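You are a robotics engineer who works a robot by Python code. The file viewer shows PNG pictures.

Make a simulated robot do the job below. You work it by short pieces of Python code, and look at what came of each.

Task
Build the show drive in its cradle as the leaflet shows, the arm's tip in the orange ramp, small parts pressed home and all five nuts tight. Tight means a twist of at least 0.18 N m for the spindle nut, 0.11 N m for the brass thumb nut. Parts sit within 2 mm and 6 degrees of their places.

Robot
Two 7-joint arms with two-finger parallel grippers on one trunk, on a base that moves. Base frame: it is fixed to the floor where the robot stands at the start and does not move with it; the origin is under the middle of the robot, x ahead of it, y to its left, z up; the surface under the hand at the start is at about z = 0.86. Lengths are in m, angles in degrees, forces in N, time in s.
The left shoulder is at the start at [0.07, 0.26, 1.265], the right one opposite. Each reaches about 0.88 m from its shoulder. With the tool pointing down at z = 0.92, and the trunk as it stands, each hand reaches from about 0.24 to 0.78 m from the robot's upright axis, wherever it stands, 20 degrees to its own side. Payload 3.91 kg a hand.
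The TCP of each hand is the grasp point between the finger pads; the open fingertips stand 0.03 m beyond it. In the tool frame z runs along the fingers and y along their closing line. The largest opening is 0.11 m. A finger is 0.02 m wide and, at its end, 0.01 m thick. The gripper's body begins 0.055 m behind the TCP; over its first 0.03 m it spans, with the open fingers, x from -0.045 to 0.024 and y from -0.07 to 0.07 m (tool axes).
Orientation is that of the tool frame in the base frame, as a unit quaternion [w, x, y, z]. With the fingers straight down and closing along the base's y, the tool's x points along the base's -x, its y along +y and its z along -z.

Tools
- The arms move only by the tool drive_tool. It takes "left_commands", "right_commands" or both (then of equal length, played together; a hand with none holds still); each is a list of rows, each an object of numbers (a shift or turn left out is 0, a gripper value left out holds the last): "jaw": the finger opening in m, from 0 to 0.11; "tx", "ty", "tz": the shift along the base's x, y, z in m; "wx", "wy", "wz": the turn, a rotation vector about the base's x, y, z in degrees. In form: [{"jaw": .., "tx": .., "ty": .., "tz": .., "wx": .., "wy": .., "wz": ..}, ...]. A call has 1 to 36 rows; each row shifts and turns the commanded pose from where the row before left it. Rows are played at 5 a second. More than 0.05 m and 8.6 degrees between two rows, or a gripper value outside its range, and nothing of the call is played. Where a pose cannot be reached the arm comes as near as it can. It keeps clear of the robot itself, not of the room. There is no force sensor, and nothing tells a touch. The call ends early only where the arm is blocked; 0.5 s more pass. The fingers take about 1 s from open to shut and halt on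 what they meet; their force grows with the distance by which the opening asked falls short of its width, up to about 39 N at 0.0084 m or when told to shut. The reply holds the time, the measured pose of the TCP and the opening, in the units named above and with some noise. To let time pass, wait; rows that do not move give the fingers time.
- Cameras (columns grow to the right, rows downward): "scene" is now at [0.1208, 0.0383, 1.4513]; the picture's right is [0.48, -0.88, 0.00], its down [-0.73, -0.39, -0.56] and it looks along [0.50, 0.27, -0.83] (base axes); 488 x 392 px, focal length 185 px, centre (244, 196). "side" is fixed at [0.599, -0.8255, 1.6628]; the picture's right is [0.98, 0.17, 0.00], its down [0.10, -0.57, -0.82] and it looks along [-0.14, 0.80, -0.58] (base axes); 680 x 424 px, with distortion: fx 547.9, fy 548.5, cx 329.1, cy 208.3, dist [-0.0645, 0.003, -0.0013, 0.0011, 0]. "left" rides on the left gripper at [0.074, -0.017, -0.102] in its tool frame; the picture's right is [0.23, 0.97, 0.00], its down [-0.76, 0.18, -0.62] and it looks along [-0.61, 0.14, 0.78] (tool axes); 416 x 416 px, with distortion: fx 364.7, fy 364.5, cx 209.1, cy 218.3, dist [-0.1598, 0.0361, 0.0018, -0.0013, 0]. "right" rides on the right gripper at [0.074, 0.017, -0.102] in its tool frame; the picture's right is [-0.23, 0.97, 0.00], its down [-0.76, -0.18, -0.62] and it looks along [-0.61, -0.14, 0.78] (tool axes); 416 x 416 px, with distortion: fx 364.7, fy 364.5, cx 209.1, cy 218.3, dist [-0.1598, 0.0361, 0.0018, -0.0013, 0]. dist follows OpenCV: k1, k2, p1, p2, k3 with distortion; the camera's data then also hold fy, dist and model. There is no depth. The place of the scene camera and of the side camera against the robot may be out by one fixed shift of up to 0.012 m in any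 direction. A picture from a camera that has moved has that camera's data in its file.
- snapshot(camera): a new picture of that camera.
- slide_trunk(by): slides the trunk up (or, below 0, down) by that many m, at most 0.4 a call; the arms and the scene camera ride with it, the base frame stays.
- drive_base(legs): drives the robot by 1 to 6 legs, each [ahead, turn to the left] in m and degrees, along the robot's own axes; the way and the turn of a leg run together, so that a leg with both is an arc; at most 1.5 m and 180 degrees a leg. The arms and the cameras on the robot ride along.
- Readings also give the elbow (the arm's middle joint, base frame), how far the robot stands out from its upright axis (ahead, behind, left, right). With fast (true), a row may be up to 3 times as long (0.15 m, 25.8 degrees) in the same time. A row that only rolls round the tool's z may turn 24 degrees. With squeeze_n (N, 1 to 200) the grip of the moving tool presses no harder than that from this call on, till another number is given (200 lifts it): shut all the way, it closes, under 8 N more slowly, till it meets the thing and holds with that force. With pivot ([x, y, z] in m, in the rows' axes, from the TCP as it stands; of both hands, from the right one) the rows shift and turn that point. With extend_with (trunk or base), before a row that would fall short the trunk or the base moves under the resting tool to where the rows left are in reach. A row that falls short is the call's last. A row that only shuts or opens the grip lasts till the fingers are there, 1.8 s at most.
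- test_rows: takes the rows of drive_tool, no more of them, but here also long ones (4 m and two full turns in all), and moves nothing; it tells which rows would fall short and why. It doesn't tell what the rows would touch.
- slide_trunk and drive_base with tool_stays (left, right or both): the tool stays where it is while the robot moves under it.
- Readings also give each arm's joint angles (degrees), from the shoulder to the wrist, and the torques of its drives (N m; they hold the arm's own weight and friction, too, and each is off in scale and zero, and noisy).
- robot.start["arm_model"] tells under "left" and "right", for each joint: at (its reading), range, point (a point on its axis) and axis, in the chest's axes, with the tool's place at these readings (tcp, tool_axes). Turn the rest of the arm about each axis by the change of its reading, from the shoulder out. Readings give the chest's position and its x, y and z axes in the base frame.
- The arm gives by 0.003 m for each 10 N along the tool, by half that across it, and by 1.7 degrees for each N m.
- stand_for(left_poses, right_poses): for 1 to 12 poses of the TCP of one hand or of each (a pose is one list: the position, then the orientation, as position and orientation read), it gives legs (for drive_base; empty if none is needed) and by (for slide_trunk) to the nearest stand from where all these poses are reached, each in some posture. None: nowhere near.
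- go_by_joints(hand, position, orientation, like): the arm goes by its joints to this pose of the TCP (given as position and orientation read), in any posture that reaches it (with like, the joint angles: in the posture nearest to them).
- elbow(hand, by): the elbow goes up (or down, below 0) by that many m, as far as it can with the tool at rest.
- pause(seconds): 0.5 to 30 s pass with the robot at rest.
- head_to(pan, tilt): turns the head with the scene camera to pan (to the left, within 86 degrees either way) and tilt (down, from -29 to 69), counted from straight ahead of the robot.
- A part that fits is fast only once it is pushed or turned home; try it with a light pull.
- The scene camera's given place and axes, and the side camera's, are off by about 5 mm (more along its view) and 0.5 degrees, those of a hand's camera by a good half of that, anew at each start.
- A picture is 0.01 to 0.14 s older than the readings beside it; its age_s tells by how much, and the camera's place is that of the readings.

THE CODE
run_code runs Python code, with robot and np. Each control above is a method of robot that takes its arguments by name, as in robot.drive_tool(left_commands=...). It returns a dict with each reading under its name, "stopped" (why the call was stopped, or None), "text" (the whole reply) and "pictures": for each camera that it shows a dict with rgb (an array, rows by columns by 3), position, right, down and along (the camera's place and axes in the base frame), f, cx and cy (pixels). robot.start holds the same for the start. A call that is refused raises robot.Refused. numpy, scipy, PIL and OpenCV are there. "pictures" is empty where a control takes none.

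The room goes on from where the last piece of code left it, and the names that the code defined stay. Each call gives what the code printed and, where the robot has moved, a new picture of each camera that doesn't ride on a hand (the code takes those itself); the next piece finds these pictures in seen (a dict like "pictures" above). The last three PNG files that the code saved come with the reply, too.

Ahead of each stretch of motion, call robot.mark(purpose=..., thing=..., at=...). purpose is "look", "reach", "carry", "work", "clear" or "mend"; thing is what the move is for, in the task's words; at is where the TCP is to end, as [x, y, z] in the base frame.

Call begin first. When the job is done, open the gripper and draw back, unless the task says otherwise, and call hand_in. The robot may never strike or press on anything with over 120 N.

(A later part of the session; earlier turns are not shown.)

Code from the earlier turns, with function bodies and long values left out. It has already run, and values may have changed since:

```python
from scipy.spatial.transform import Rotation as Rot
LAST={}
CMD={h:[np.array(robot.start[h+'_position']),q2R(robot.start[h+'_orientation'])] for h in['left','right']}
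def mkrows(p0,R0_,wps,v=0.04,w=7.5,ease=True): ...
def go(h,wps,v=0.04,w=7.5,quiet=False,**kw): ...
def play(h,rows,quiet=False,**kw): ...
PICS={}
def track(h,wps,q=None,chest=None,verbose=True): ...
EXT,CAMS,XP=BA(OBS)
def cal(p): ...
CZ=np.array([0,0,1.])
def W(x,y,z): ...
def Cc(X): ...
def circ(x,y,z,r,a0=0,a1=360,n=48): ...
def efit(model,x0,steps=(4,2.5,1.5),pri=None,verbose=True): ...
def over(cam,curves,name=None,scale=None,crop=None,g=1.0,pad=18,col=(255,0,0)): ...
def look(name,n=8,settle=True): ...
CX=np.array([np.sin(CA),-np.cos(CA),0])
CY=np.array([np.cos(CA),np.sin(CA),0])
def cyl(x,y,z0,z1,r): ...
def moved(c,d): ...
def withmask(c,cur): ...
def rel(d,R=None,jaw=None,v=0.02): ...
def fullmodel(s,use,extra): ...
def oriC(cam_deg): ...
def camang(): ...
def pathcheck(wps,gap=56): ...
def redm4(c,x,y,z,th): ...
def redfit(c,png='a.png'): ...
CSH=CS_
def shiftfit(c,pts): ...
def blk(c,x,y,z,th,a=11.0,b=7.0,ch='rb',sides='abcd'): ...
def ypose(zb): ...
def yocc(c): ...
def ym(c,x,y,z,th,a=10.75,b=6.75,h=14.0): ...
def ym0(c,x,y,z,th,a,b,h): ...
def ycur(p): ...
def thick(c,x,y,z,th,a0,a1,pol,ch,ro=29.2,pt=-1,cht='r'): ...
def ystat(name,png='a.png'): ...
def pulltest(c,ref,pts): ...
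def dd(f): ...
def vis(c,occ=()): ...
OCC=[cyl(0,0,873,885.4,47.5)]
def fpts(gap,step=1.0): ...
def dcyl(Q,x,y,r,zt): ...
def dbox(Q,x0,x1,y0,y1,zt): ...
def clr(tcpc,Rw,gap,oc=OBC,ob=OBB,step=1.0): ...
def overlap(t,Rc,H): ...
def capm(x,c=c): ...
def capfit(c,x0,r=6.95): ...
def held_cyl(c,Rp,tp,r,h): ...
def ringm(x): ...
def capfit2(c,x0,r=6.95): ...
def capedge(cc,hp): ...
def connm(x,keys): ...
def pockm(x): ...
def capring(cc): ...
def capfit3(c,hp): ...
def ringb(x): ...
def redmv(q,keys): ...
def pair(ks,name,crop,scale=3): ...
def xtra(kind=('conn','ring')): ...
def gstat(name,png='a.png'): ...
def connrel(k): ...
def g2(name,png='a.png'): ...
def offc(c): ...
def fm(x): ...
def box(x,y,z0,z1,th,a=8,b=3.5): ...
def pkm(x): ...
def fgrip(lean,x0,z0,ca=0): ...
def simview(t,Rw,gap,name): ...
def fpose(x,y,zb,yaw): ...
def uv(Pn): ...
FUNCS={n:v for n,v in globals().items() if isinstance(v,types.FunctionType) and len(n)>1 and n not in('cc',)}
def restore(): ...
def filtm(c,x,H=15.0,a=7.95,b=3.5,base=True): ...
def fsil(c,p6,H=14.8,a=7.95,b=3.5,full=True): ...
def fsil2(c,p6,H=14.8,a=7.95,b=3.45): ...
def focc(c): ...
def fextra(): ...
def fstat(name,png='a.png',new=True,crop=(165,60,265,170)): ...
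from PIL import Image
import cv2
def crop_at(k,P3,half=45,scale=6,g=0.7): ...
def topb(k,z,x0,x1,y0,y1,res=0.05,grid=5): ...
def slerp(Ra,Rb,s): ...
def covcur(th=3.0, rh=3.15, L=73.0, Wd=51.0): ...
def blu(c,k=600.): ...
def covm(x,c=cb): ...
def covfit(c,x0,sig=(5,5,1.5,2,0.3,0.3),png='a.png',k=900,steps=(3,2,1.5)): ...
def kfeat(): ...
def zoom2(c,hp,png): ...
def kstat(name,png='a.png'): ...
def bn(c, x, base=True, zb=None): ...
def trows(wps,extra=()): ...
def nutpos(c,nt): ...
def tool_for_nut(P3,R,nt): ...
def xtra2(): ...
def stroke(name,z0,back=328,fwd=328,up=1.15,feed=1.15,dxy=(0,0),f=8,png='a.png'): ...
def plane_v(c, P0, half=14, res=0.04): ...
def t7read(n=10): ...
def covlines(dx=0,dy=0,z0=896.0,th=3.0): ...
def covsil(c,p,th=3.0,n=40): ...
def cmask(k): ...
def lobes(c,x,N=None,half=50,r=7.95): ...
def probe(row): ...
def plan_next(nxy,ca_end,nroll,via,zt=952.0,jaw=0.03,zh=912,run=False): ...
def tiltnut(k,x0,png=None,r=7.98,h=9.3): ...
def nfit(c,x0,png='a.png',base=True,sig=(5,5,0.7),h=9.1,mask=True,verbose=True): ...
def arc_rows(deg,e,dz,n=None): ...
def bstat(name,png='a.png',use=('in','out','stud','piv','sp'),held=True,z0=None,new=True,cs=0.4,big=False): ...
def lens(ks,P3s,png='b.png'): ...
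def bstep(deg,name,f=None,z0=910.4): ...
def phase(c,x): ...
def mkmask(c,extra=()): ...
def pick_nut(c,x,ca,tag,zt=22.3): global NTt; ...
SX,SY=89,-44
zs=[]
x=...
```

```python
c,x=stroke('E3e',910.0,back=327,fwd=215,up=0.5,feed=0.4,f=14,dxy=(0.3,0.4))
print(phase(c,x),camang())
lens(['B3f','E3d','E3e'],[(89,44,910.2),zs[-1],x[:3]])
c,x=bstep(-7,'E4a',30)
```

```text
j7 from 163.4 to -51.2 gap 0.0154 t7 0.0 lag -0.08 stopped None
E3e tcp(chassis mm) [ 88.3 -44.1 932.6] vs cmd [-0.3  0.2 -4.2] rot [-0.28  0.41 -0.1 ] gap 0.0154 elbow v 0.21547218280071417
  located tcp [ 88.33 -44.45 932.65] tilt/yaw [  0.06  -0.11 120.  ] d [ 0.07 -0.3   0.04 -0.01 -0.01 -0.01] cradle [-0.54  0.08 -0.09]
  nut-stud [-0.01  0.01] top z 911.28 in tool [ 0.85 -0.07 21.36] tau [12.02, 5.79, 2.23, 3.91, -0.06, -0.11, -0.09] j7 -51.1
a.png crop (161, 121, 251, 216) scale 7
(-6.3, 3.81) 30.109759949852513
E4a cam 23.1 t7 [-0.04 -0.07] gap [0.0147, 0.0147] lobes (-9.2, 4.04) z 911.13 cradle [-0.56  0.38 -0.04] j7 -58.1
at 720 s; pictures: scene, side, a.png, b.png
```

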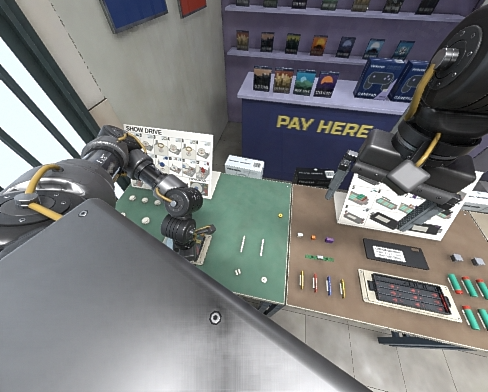

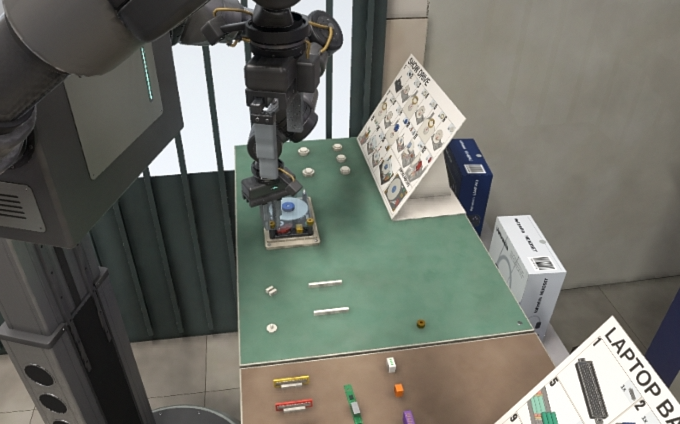

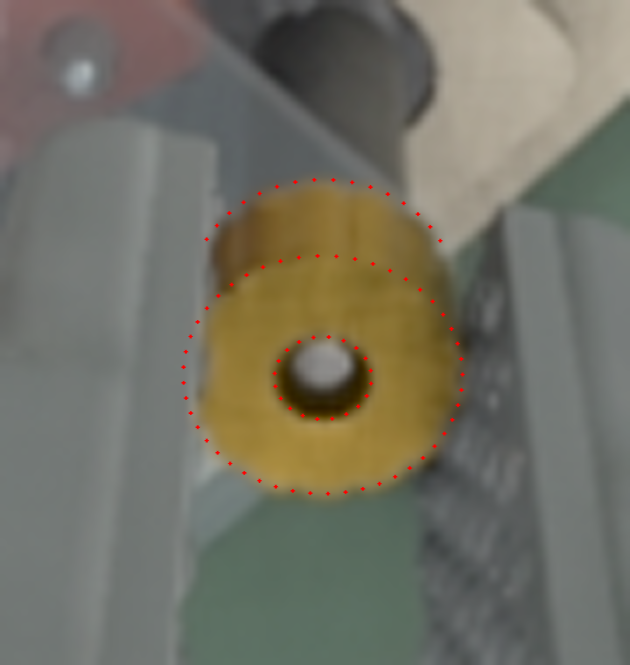

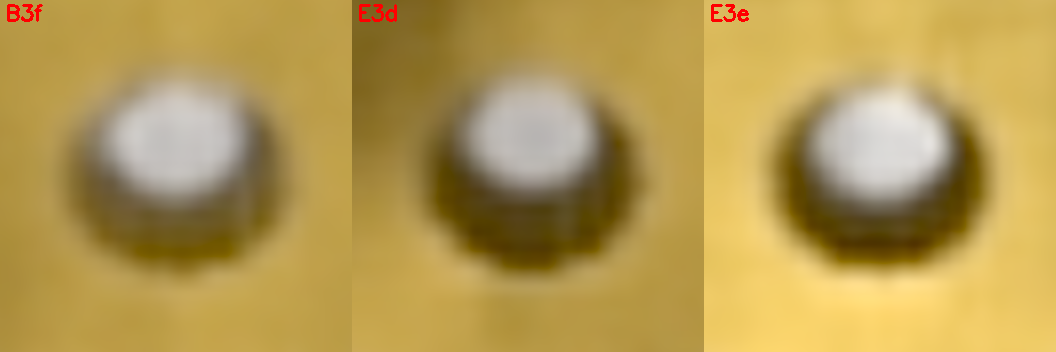

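```python
def tighten(tag,first,maxn=5):
    global c,x
    for i in range(maxn):
        deg=first if i==0 else -7
        play('left',[dict(wz=float(deg))],quiet=True); t1=LAST['left_joint torques'][6]+0.08; g=LAST['left_finger_gap']
        import io,contextlib
        with contextlib.redirect_stdout(io.StringIO()):
            c,x=bstat(tag+'bcdefghij'[i],held=False,z0=910.5,png=None)
        t2=LAST['left_joint torques'][6]+0.08
        print('cam %.1f t7 %.2f %.2f gap %.4f'%(camang(),t1,t2,g),'lobes',phase(c,x),'cradle',CSH.round(2),'j7',LAST['left_joint angles'][6])
        if LAST['stopped'] or (t1<=-0.21 and t2<=-0.09) or t1+t2<=-0.38: break
FUNCS['tighten']=tighten
tighten('E4',-16)
```

```text
cam 7.1 t7 -0.10 -0.01 gap 0.0140 lobes (-9.1, 3.65) cradle [-0.7   0.51 -0.08] j7 -73.8
cam 0.1 t7 -0.18 -0.13 gap 0.0140 lobes (11.9, 4.31) cradle [-0.66  0.44 -0.01] j7 -80.4
cam 353.1 t7 -0.24 -0.09 gap 0.0140 lobes (6.2, 3.93) cradle [-0.62  0.43 -0.02] j7 -87.2
at 723 s; pictures: scene, side
```

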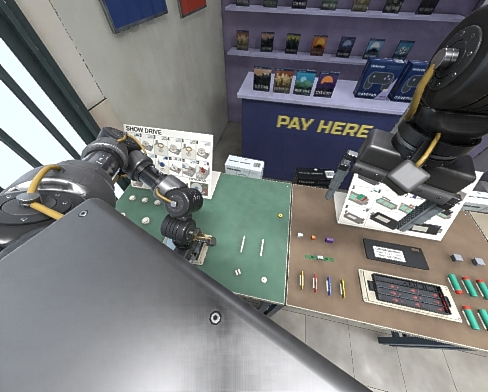

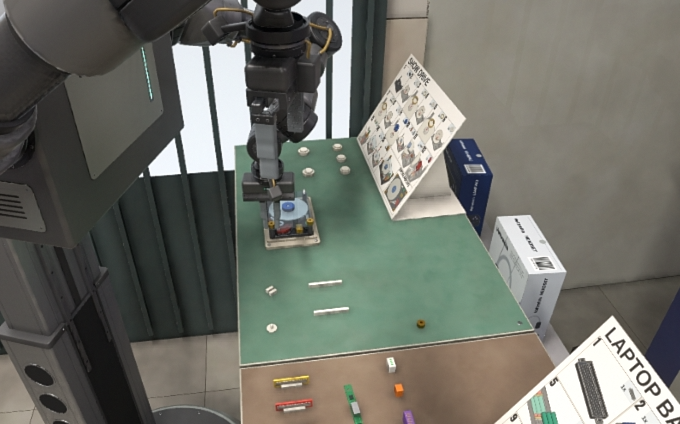

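```python
c,x=bstep(-6,'E4f')
NB=np.array([393.5,219.0]); DONE=[(89,44),(-43,-44),(89,-44)]
print(Cc(CMD['left'][0])[0],camang())
ca0=camang()-360
def nextwps(ca0,ca1,pts,vs):
    P_=[Cc(CMD['left'][0])[0]]+[np.array(q,float) for q in pts]
    nr=np.array([np.ceil(np.linalg.norm(b-a)*1e-3/v) for a,b,v in zip(P_[:-1],P_[1:],vs)]); fr=np.cumsum(nr)/nr.sum(); print('rows',nr,'deg/row',(ca1-ca0)/nr.sum())
    return [(W(*q),oriC(ca0+(ca1-ca0)*f),0.03,v) for q,f,v in zip(pts,fr,vs)]
FUNCS['nextwps']=nextwps
wps=nextwps(ca0,ca0+180,[(89,-44,953),(230,75,953),(355,187,948),(389,215,932),(NB[0],NB[1],913)],[0.0085,0.028,0.028,0.02,0.008])
track('left',wps); pathcheck(wps,30); print(trows(wps+[(W(NB[0],NB[1],891),wps[-1][1])]))
```

```text
E4f cam 347.1 t7 [-0.24 -0.15] gap [0.014, 0.0141] lobes (1.1, 4.16) z 911.54 cradle [-0.45  0.33 -0.07] j7 -93.6
[ 88.58764208 -43.9321572  936.84608999] 347.1097599498525
rows [2. 7. 6. 3. 3.] deg/row 8.571428571428571
[0.32547457 0.02109239 0.9548    ] True [  65.   52. -114.  141.  -72.  -44.  -71.] max elbow v 0.214452548705553
[ 0.4432396 -0.1209407  0.9548   ] True [  73.   34. -106.  116.  -72.  -23.  -15.] max elbow v 0.19693670031326838
[ 0.55414452 -0.24691331  0.9498    ] True [ 74.  16. -99.  76. -73. -12.  15.] max elbow v 0.0782079789689347
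[ 0.58184675 -0.28115636  0.9338    ] True [ 72.   8. -96.  57. -73. -11.  30.] max elbow v -0.0387726741226152
[ 0.58580733 -0.2856911   0.9148    ] True [ 68.   6. -91.  50. -73. -14.  49.] max elbow v -0.07809297445017063
{'leaflet': (161.3, 'housing'), 'glass': (169.3, 'housing')}
every row is in reach
at 725 s; pictures: scene, side
```

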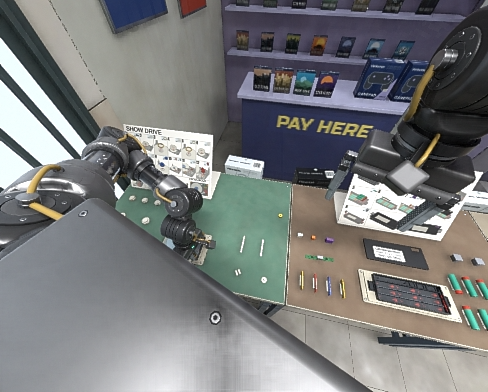

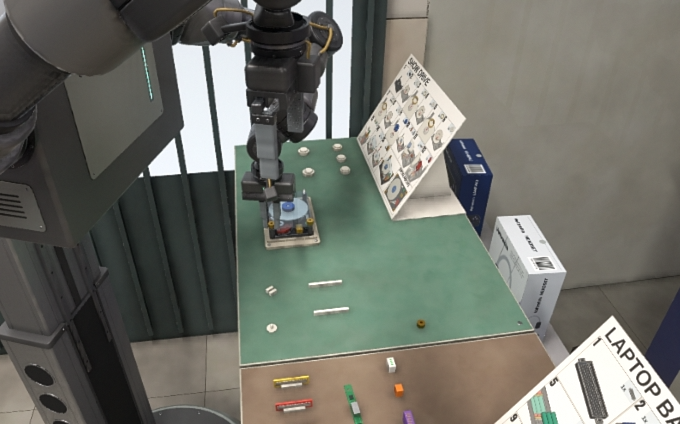

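```python
wps=nextwps(ca0,ca0+173,[(89,-44,953),(230,75,953),(355,187,948),(389,215,932),(NB[0],NB[1],913)],[0.0085,0.028,0.028,0.02,0.008])
robot.mark(purpose="clear",thing="brass thumb nut",at=list(map(float,W(89,-44,951))))
rows=[dict(jaw=0.026)]+mkrows(*CMD['left'],wps,0.04,8.4)[0]
robot.mark(purpose="reach",thing="brass thumb nut",at=list(map(float,W(NB[0],NB[1],891.0))))
play('left',rows,squeeze_n=200)
c=look('J1a')
Image.fromarray(cv2.resize(c['rgb'],None,fx=2,fy=2,interpolation=cv2.INTER_CUBIC)).save('b.png')
x=nfit(c,(NB[0],NB[1],868.5),sig=(8,8,1.0))
```

```text
rows [2. 7. 6. 3. 3.] deg/row 8.238095238095237
left t=729.8 pos [ 0.6469 -0.0786  0.9104] err mm [-0.   0.8 -4.4] rot err [ 0.   -0.    0.42] gap 0.03 q [68.3, 6.1, -92.5, 49.3, -71.8, -13.1, 42.1] tau [25.64, 0.18, 3.52, 0.76, -0.01, 0.05, -0.02]
J1a tcp(chassis mm) [393.2 217.2 909.4] vs cmd [-1.8 -0.3 -3.6] rot [-0.1  -0.16  0.12] gap 0.03 elbow v -0.08798968584303499
fit [392.3  222.86 869.23   7.95   2.7 ] sd [0.27 0.03 0.51 0.02 0.03] n [48, 20] med px [0.11, 0.02]
a.png crop (160, 85, 276, 206) scale 7
  nut top in tool [ 2.86  4.87 40.23]
at 730 s; pictures: scene, side, b.png, a.png
```

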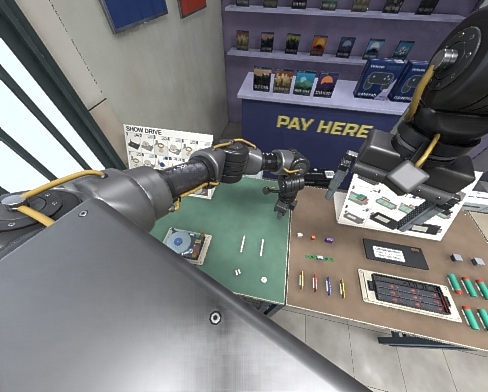

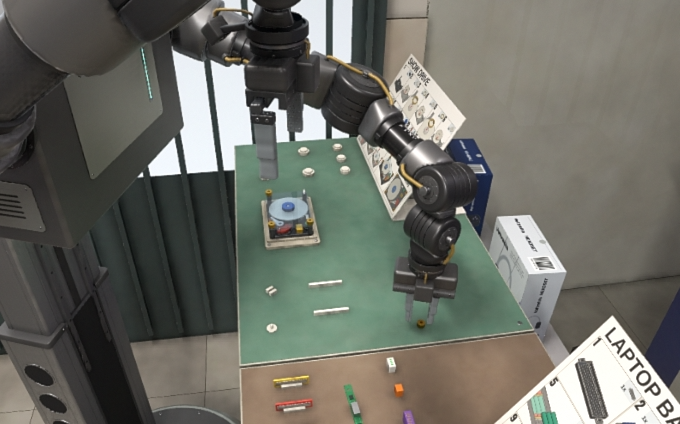

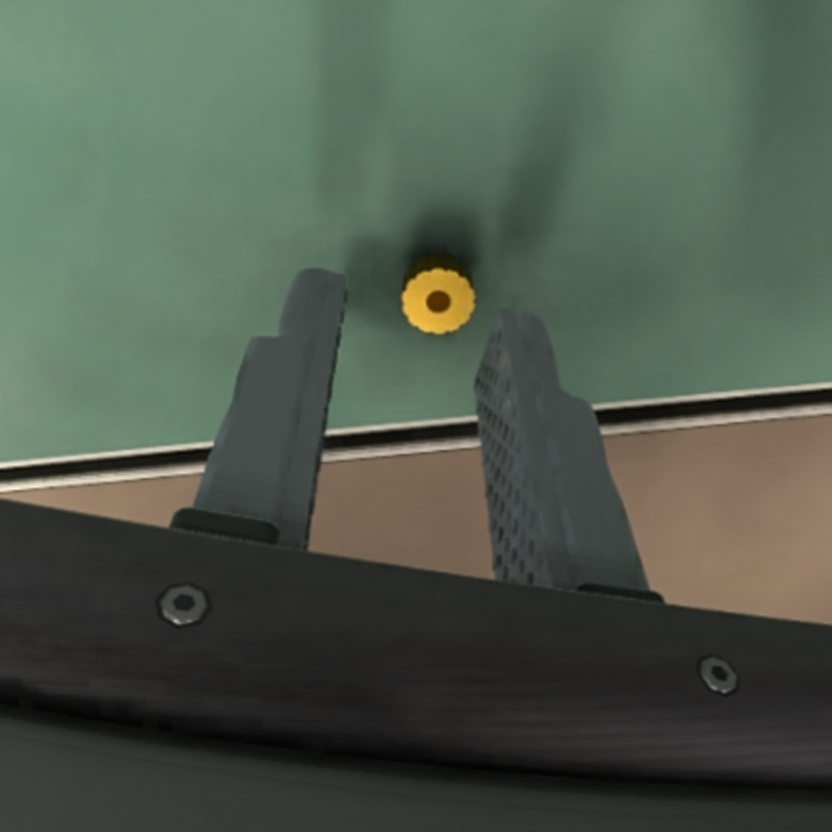

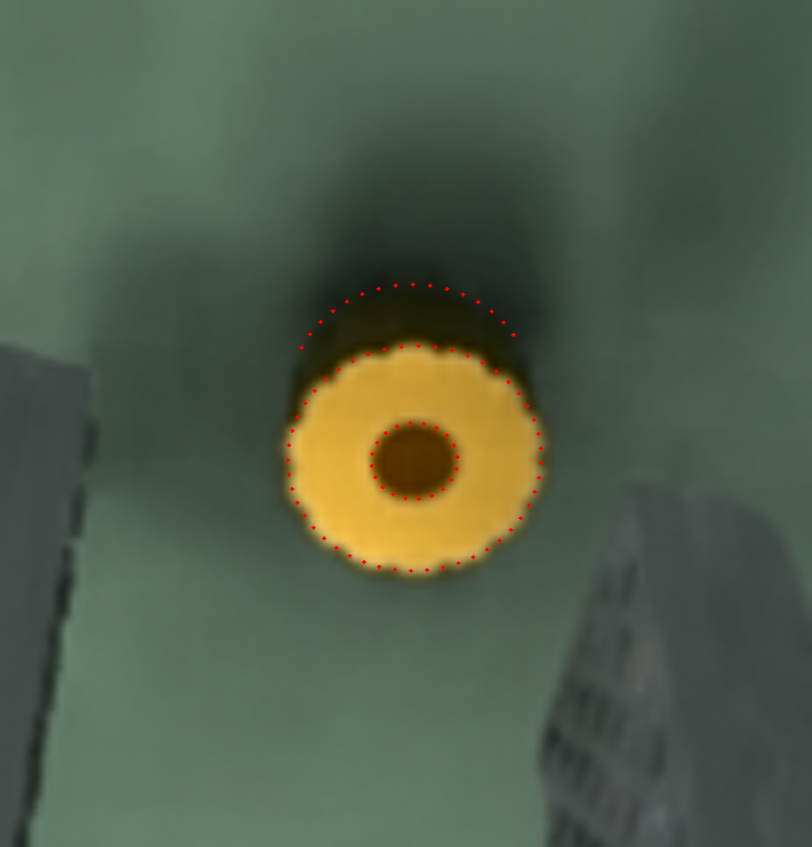

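```python
c,x=pick_nut(c,x,camang()+12,'J1',zt=22.0)
```

```text
left t=731.5 pos [ 0.6505 -0.0766  0.8931] err mm [-1.5  0.1 -3.5] rot err [-0.14 -0.26 -0.1 ] gap 0.0249 q [66.2, 4.2, -91.0, 42.5, -70.2, -13.8, 48.0] tau [25.26, 0.94, 3.48, 0.78, 0.14, -0.15, -0.01]
J1b tcp(chassis mm) [392.9 223.4 892.3] vs cmd [-1.1 -0.7 -2.5] rot [-0.09 -0.33 -0.16] gap 0.0249 elbow v -0.09892476777111125
fit [392.88 223.21 869.97   7.95   2.71] sd [0.28 0.03 0.46 0.02 0.03] n [48, 20] med px [0.15, 0.08]
b.png crop (145, 106, 265, 231) scale 7
  nut top in tool [ 0.02 -0.24 22.3 ]
left t=733.2 pos [ 0.6503 -0.077   0.8936] err mm [-1.7 -0.3 -3. ] rot err [-0.05 -0.34 -0.1 ] gap 0.0157 q [66.2, 4.2, -90.9, 42.7, -70.3, -13.9, 48.2] tau [25.39, 0.46, 3.33, 0.45, 0.09, 0.04, -0.07]
J1c tcp(chassis mm) [393.1 223.1 892.6] vs cmd [-1.3 -1.  -2.2] rot [-0.13 -0.28 -0.15] gap 0.0157 elbow v -0.09892476777111125
fit [393.36 222.91 870.38   7.95   2.71] sd [0.32 0.04 0.52 0.02 0.03] n [20, 20] med px [0.2, 0.08]
a.png crop (146, 107, 265, 232) scale 7
  nut top in tool [-0.29 -0.15 22.24]
at 734 s; pictures: scene, side, b.png, a.png
```

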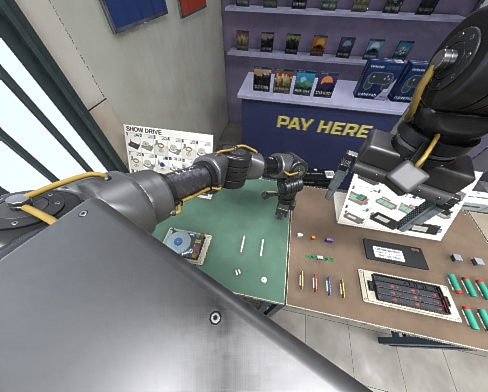

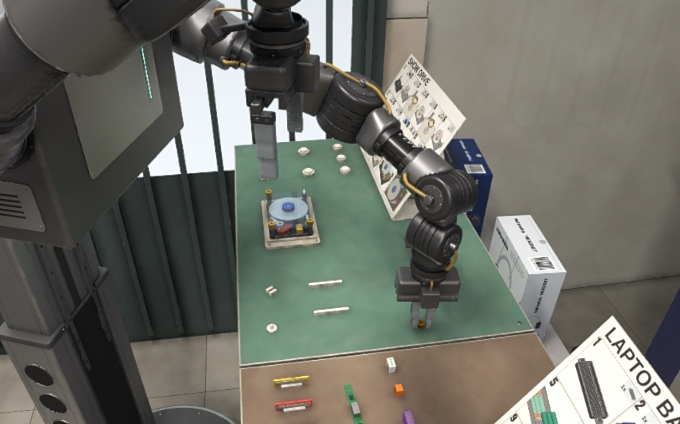

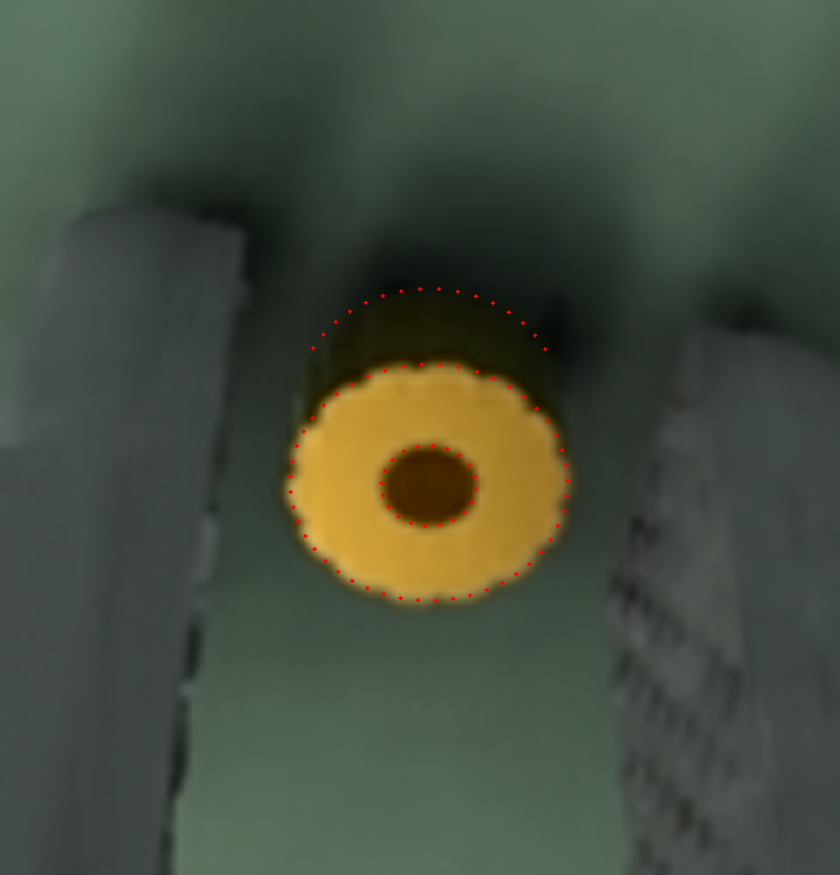

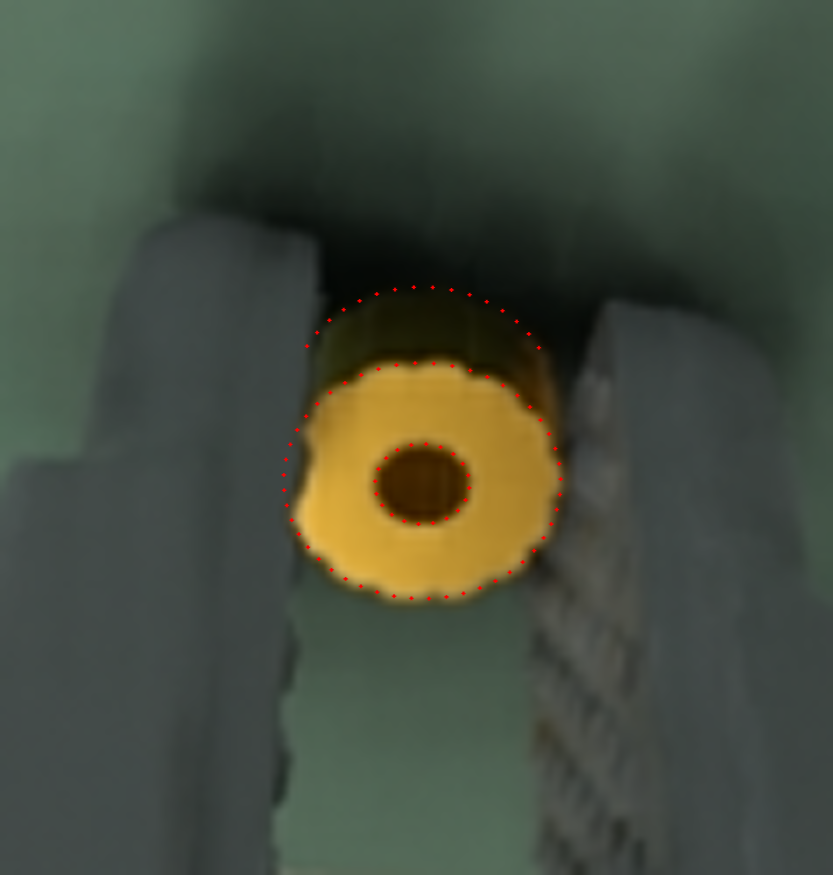

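```python
NTt=np.array([-0.15,-0.1,22.1]); SX,SY=-43,44
Rn=oriC(286)
p_=tool_for_nut((SX,SY,924.5+3.0),Rn,NTt)+np.array([-0.0006,-0.0006,0]); R_=Rot.from_rotvec([-0.25,-0.25,0.2],degrees=True).as_matrix()@Rn
Rl=CMD['left'][1]
wps=[(rel((-2,-1,12))[0],slerp(Rl,R_,0.0),None,0.007),(W(345,200,940),slerp(Rl,R_,0.2),None,0.026),(p_+CZ*0.004+CX*0.030+CY*0.014,slerp(Rl,R_,0.86),None,0.04),(p_,R_,None,0.012)]
print(Cc(p_)[0]); track('left',wps); d_=pathcheck(wps,16); txt=trows(wps); print(txt,len(mkrows(*CMD['left'],wps,0.04,8.4)[0]))
if txt.strip()=='every row is in reach' and d_>30:
    robot.mark(purpose="carry",thing="brass thumb nut",at=list(map(float,W(SX,SY,935))))
    go('left',wps,w=8.4)
    c,x=bstat('J2a',big=True)
```

```text
[-42.67616917  43.06887002 949.6       ]
[ 0.59047061 -0.28279055  0.90858334] True [ 67.   5. -90.  45. -73. -14.  50.] max elbow v -0.09135723613391812
[ 0.56723129 -0.23702714  0.9418    ] True [ 65.  17. -81.  68. -82. -23.  83.] max elbow v -0.017900206614947872
[0.42742688 0.1218827  0.9554    ] True [ 44.  76. -77. 122. -66. -26. 150.] max elbow v 0.33197922317006845
[0.41368921 0.15200373 0.9514    ] True [ 40.  80. -78. 122. -60. -26. 160.] max elbow v 0.34991853461808
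{'leaflet': (111.8, 'housing'), 'glass': (164.4, 'housing')}
every row is in reach 18
left t=738.4 pos [0.3409 0.2779 0.948 ] err mm [-0.8 -0.5 -3.4] rot err [0.28 0.14 0.21] gap 0.0157 q [59.3, 80.3, -101.6, 122.6, -55.2, -25.7, 161.3] tau [7.35, 9.09, 3.53, 1.83, 0.19, -0.11, -0.1]
J2a tcp(chassis mm) [-42.6  42.7 945.8] vs cmd [-0.3 -0.2 -3.8] rot [0.29 0.09 0.11] gap 0.0157 elbow v 0.3431071438428508
  located tcp [-42.91  40.48 946.36] tilt/yaw [-0.09 -0.51 16.19] d [-0.29 -2.26  0.59  0.01 -0.35 -0.12] cradle [-0.55 -0.18  0.  ]
b.png crop (0, 0, 416, 300) scale 3
  nut-stud [ 0.21 -2.99] top z 924.16 in tool [-0.3  -0.17 22.2 ] tau [8.32, 9.91, 3.69, 1.93, 0.15, -0.04, -0.1] j7 161.3
a.png crop (161, 122, 250, 217) scale 7
at 739 s; pictures: scene, side, b.png, a.png
```

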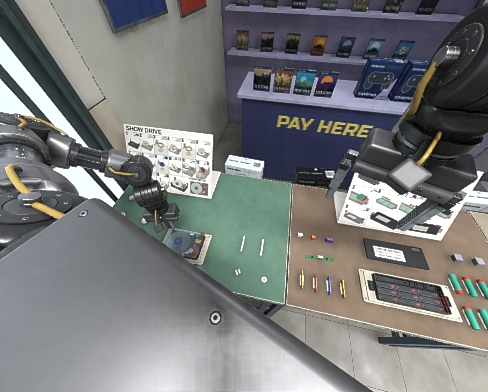

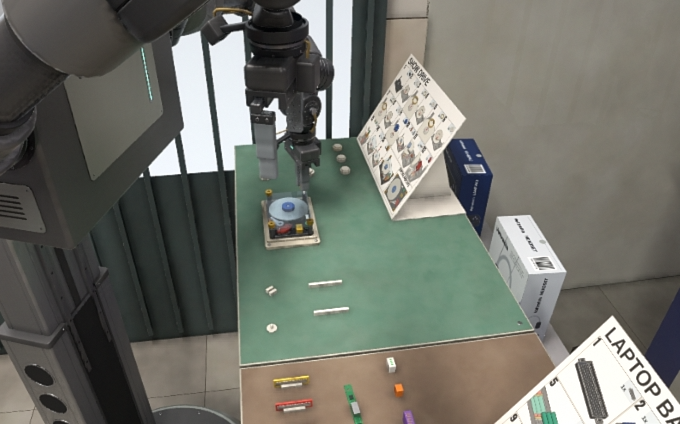

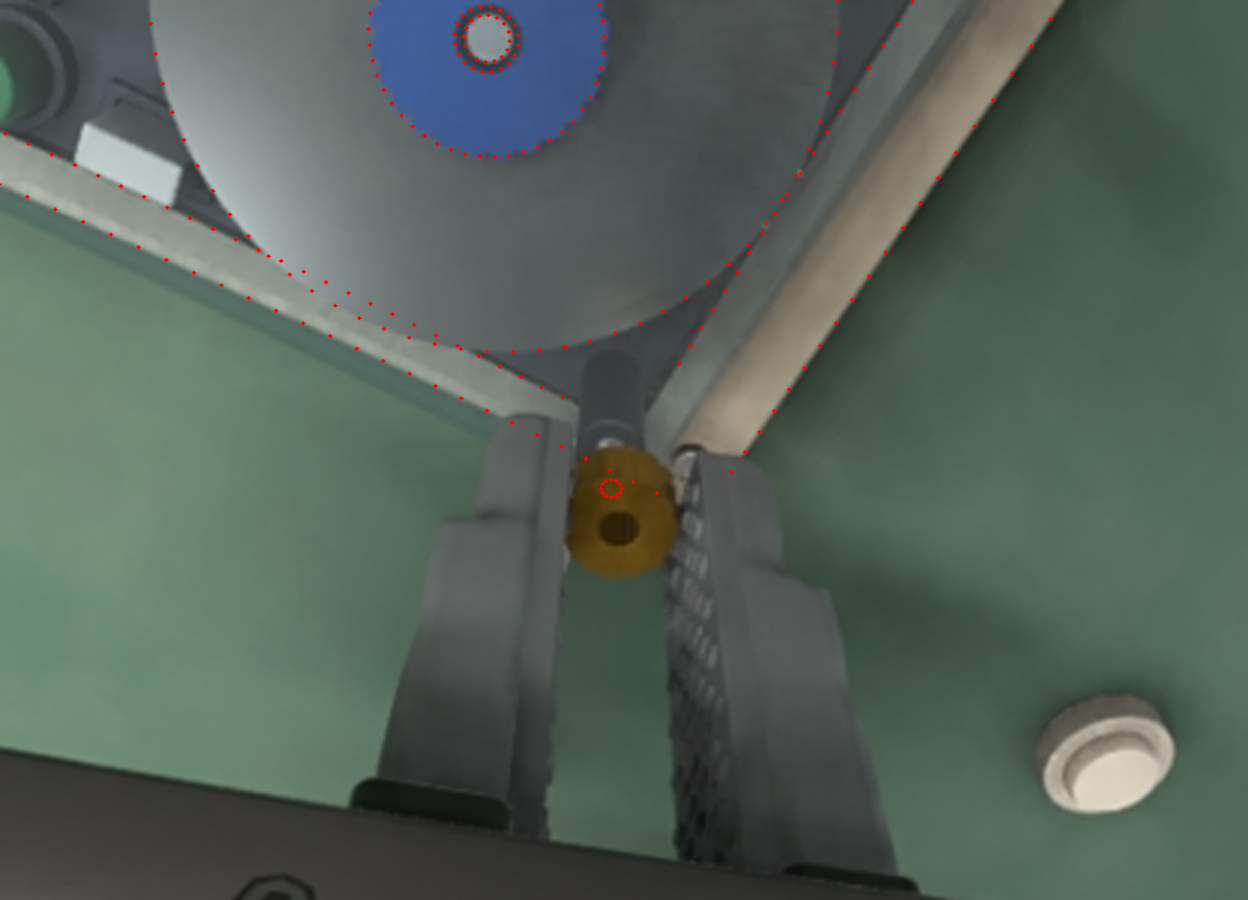

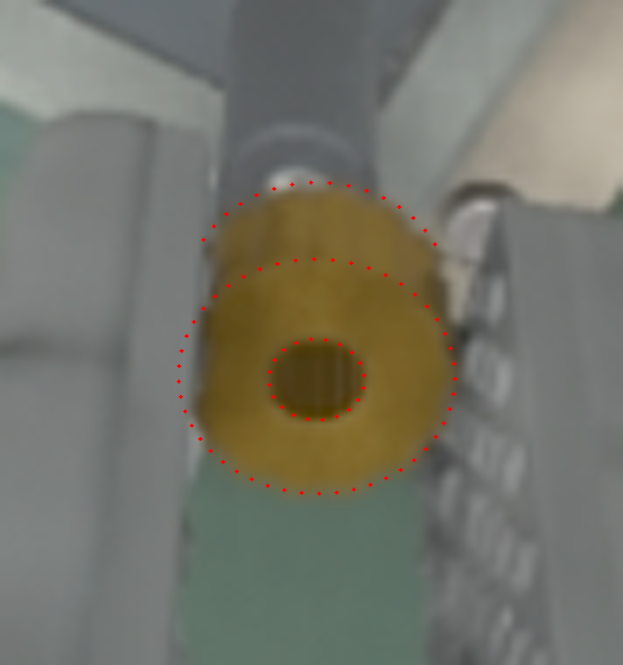

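```python
NTt=np.array([-0.2,-0.12,22.1])
go('left',[rel((-0.15,2.75,-3.6),v=0.0025)])
c,x=bstat('J2b',big=True)
```

```text
left t=739.7 pos [0.3435 0.2791 0.9444] err mm [-0.7 -0.3 -3.4] rot err [0.28 0.14 0.21] gap 0.0157 q [59.1, 80.0, -101.5, 121.7, -54.8, -25.4, 160.6] tau [7.6, 9.38, 3.73, 1.43, 0.17, 0.03, -0.1]
J2b tcp(chassis mm) [-42.8  45.4 943. ] vs cmd [-0.4 -0.1 -3. ] rot [0.33 0.16 0.07] gap 0.0157 elbow v 0.3402456394058351
  located tcp [-43.66  43.18 943.66] tilt/yaw [-0.13 -0.78 16.15] d [-0.84 -2.19  0.66  0.01 -0.7  -0.12] cradle [-0.54 -0.19  0.03]
b.png crop (0, 0, 416, 300) scale 3
  nut-stud [-0.55 -0.15] top z 921.43 in tool [-0.34 -0.15 22.24] tau [7.97, 9.62, 3.7, 1.69, 0.08, -0.03, -0.1] j7 160.6
a.png crop (161, 122, 250, 217) scale 7
at 740 s; pictures: scene, side, b.png, a.png
```

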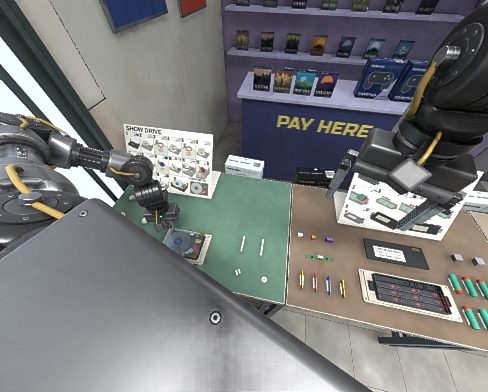

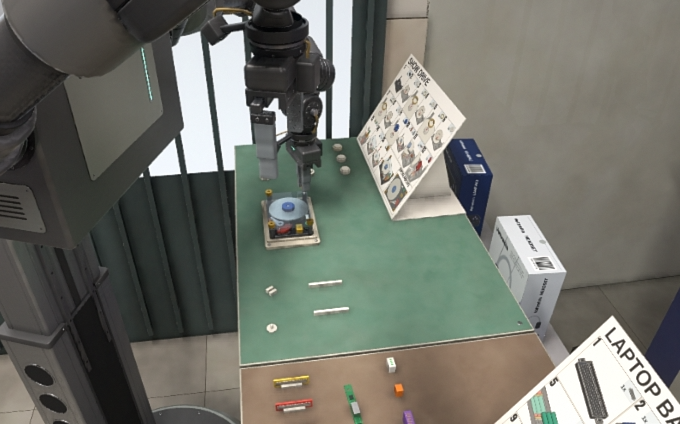

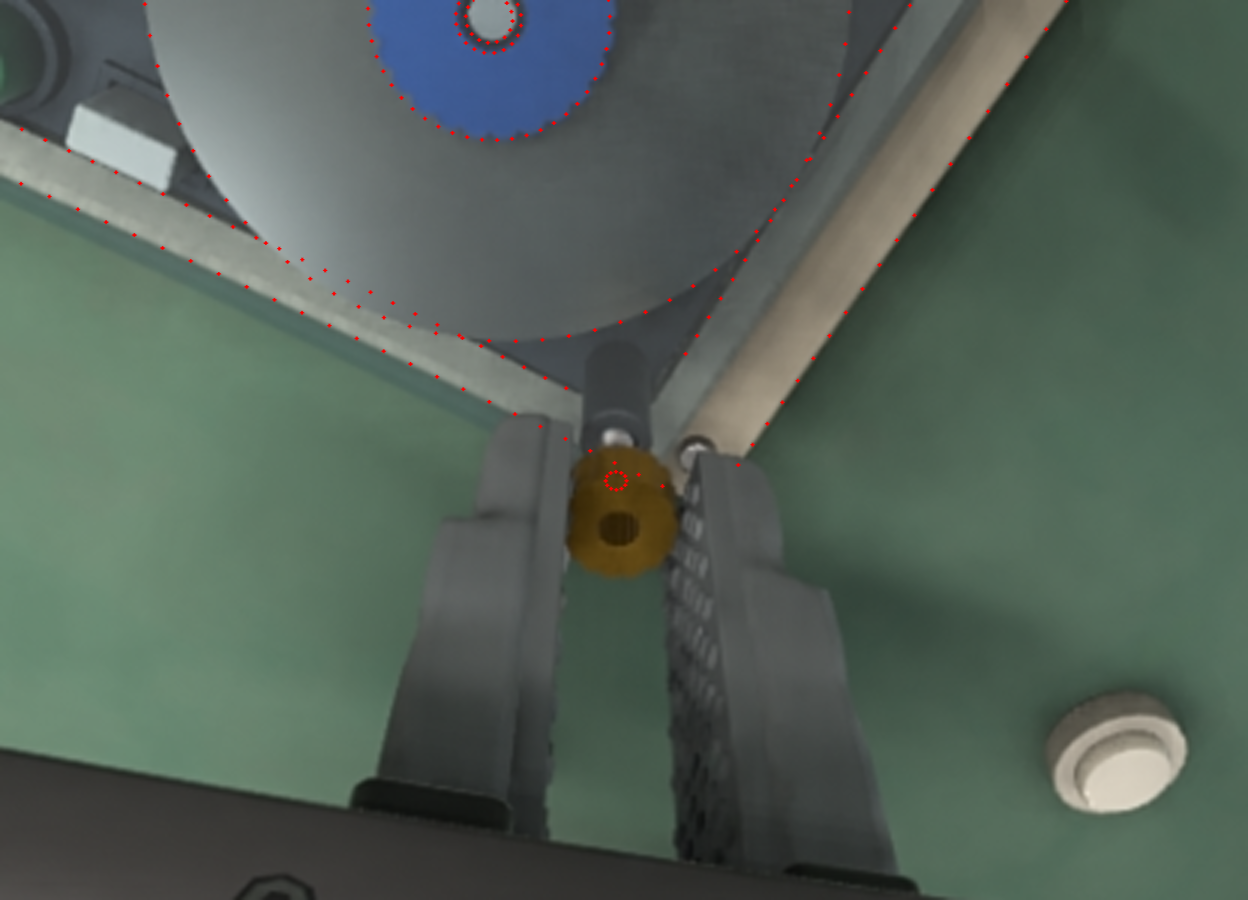

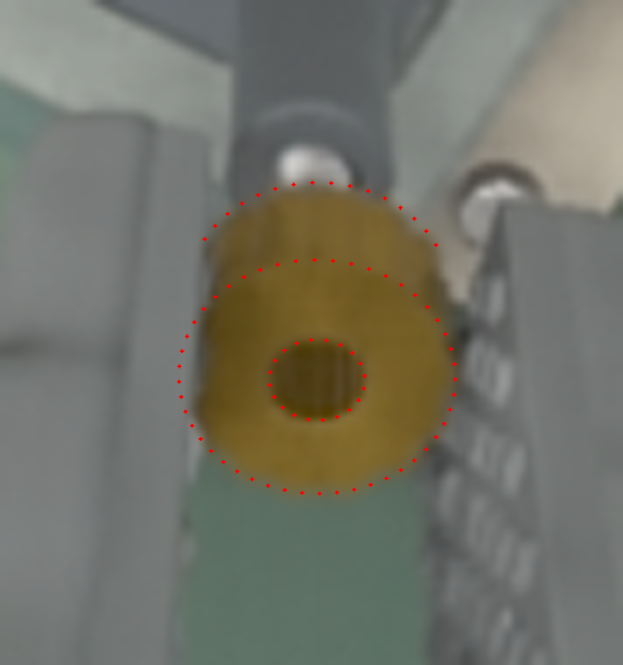

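```python
def loc2(name,sx,sy,hold=0.02):
    c=cal(PICS[name]); h=nutpos(c,NTt)
    vis(c,OCC+[cyl(h[0],h[1],h[2]-9,h[2],8.6)]+[cyl(x,y,899,910.3,8.6) for x,y in DONE if (x,y)!=(sx,sy)])
    d0=np.r_[CAMS[name]['d'][:3],0,0,-0.1]; sg=np.array([3,3,1.0,hold,hold,0.12]); dd0=np.array([0,0,-0.3,0,0,-0.1])
    def m(x):
        cc=moved(c,x); return [(withmask(cc,cur),cur,pol,ch) for cur,pol,ch in fullmodel(x[6:],('in','out','stud','piv','sp'),xtra2())]
    x=efit(m,list(d0)+list(CSH),steps=(5,2.5,1.5,1.2),pri=lambda y:np.r_[(y[:6]-dd0)/sg,(y[6:]-CSH)/np.array([0.5,0.5,0.25])],verbose=False)
    cc=moved(c,x); print(name,'d',x.round(2),'nut-stud',(nutpos(cc,NTt)-[sx,sy,0]).round(2)); return cc
FUNCS['loc2']=loc2
ca_=loc2('J2a',SX,SY); cb_=loc2('J2b',SX,SY)
ims=[]
for cc,(sx,sy) in ((ca_,(SX,SY)),(cb_,(SX,SY)),(CAMS['J2b'],(SX,SY)),(CAMS['E2a'],(89,-44)),(CAMS['E2b'],(89,-44)),(CAMS['D2a'],(-43,-44))):
    ims.append(over(cc,[circ(sx,sy,896.2,5.2,n=30),circ(sx,sy,899.2,2.5,n=16)],None,scale=10,crop=(186,120,226,160),g=0.6))
Image.fromarray(np.vstack([np.hstack(ims[:3]),np.hstack(ims[3:])])).save('a.png')
```

```text
J2a d [-0.15 -1.74  0.27  0.   -0.01 -0.08 -0.5  -0.32 -0.04] nut-stud [  0.3   -2.71 923.94]
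J2b d [-0.65 -1.16  0.15  0.   -0.01 -0.07 -0.59 -0.41 -0.08] nut-stud [ -0.42   0.48 921.05]
at 740 s; pictures: a.png
```

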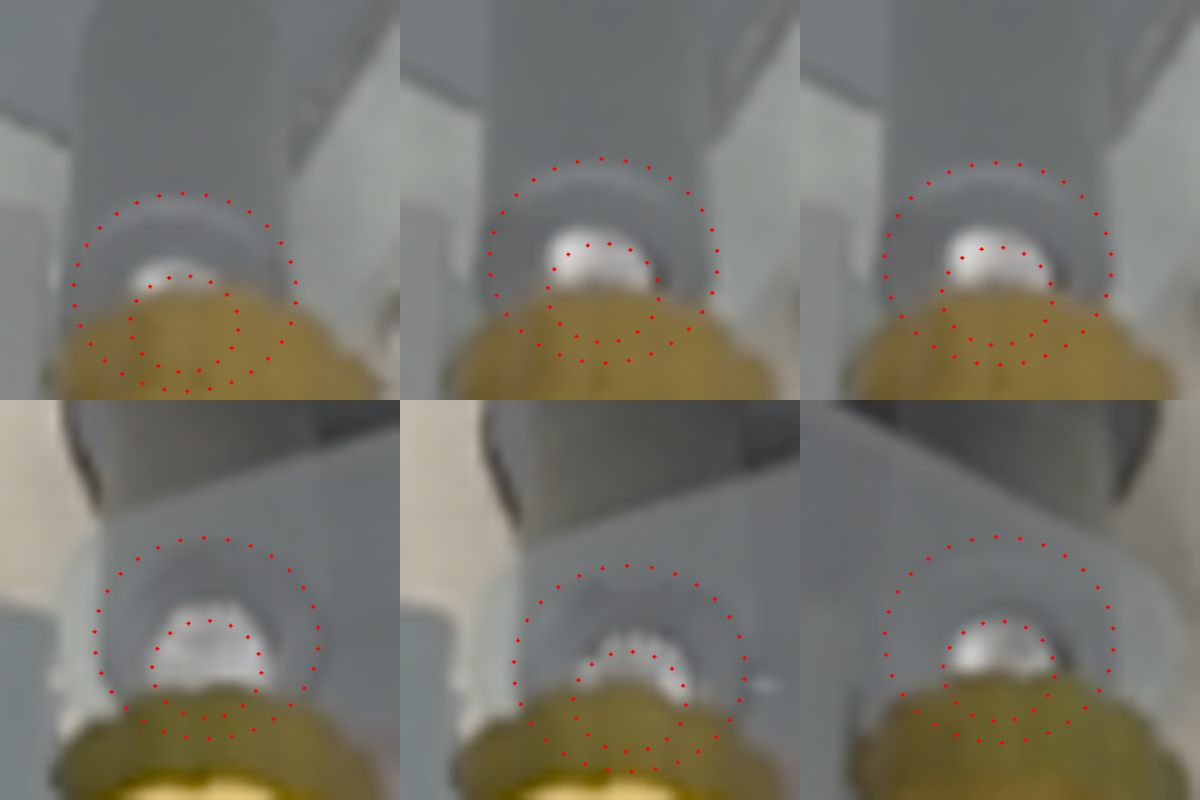

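```python
go('left',[rel((0.4,-0.3,-1.2),v=0.002),rel((0.4,-0.3,-5.2),v=0.0013)])
c,x=bstat('J2c')
cc=loc2('J2c',SX,SY)
```

```text
left t=741.7 pos [0.3433 0.2788 0.9386] err mm [-0.8 -0.1 -4. ] rot err [0.39 0.18 0.21] gap 0.0157 q [58.3, 79.5, -101.8, 120.9, -53.7, -25.7, 160.0] tau [8.63, 10.77, 4.23, 2.02, -0.07, -0.06, -0.06]
J2c tcp(chassis mm) [-43.2  45.  937.1] vs cmd [-0.7  0.5 -3.7] rot [0.34 0.07 0.08] gap 0.0156 elbow v 0.342280749101599
  located tcp [-42.93  43.07 937.65] tilt/yaw [-0.07 -0.6  16.18] d [ 0.25 -1.93  0.58  0.01 -0.42 -0.1 ] cradle [-0.13 -0.25  0.03]
  nut-stud [ 0.24 -0.63] top z 915.32 in tool [-0.03 -0.14 22.34] tau [8.81, 9.81, 4.32, 1.76, 0.06, -0.18, -0.01] j7 160.0
a.png crop (161, 121, 250, 216) scale 7
J2c d [ 0.41 -1.31  0.14  0.   -0.01 -0.08 -0.07 -0.44 -0.07] nut-stud [  0.28  -0.01 915.12]
at 742 s; pictures: scene, side, a.png
```

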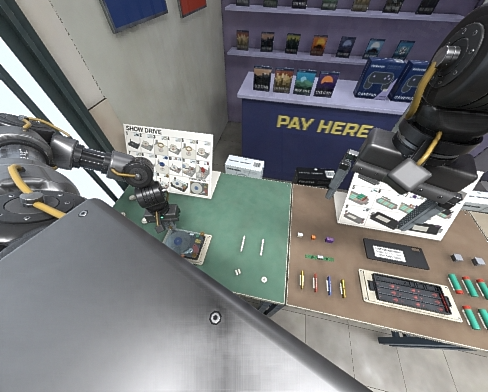

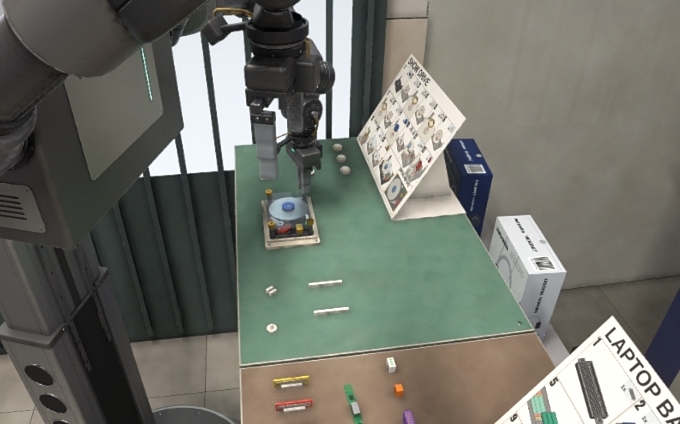

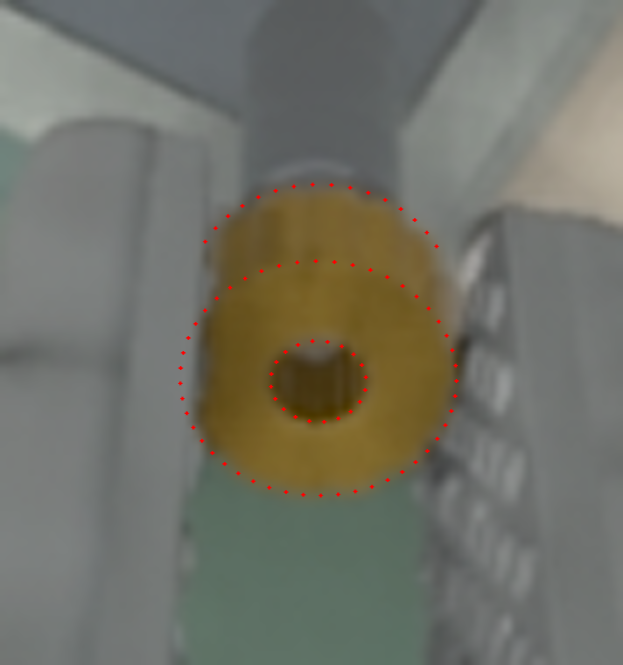

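```python
robot.mark(purpose="work",thing="brass thumb nut",at=list(map(float,W(SX,SY,932))))
play('left',[dict(jaw=0.0,tz=-0.001),dict(tz=-0.001)]+arc_rows(-324,(0,0),-0.8),squeeze_n=8)
c,x=bstat('J3a',held=False,z0=912.8,big=True)
lens(['B3a','E3a','J3a'],[(89,44,912.76),(88.6,-44,911.8),x[:3]],'c.png')
```

```text
left t=745.9 pos [0.3423 0.2797 0.9378] err mm [-1.8  0.8 -2. ] rot err [ 0.37  0.29 -0.08] gap 0.0144 q [65.3, 78.7, -110.6, 120.8, -51.6, -25.9, -163.8] tau [6.35, 6.68, 2.59, 2.76, 0.58, 0.64, -0.09]
J3a tcp(chassis mm) [-43.6  44.6 935.5] vs cmd [-1.2  0.9 -2.5] rot [ 0.5   0.23 -0.2 ] gap 0.0144 elbow v 0.3394188679311532
  located tcp [-43.43  44.03 934.89] tilt/yaw [ 0.15 -0.47 51.91] d [ 0.21 -0.6  -0.65  0.02 -0.05 -0.09] cradle [-0.65 -0.25 -0.01]
b.png crop (0, 0, 416, 300) scale 3
  nut-stud [-0.09 -0.15] top z 913.33 in tool [ 0.56 -0.06 21.55] tau [6.92, 6.47, 2.55, 2.73, 0.46, 0.67, -0.11] j7 -163.8
a.png crop (161, 121, 251, 216) scale 7
at 746 s; pictures: scene, side, b.png, a.png, c.png
```

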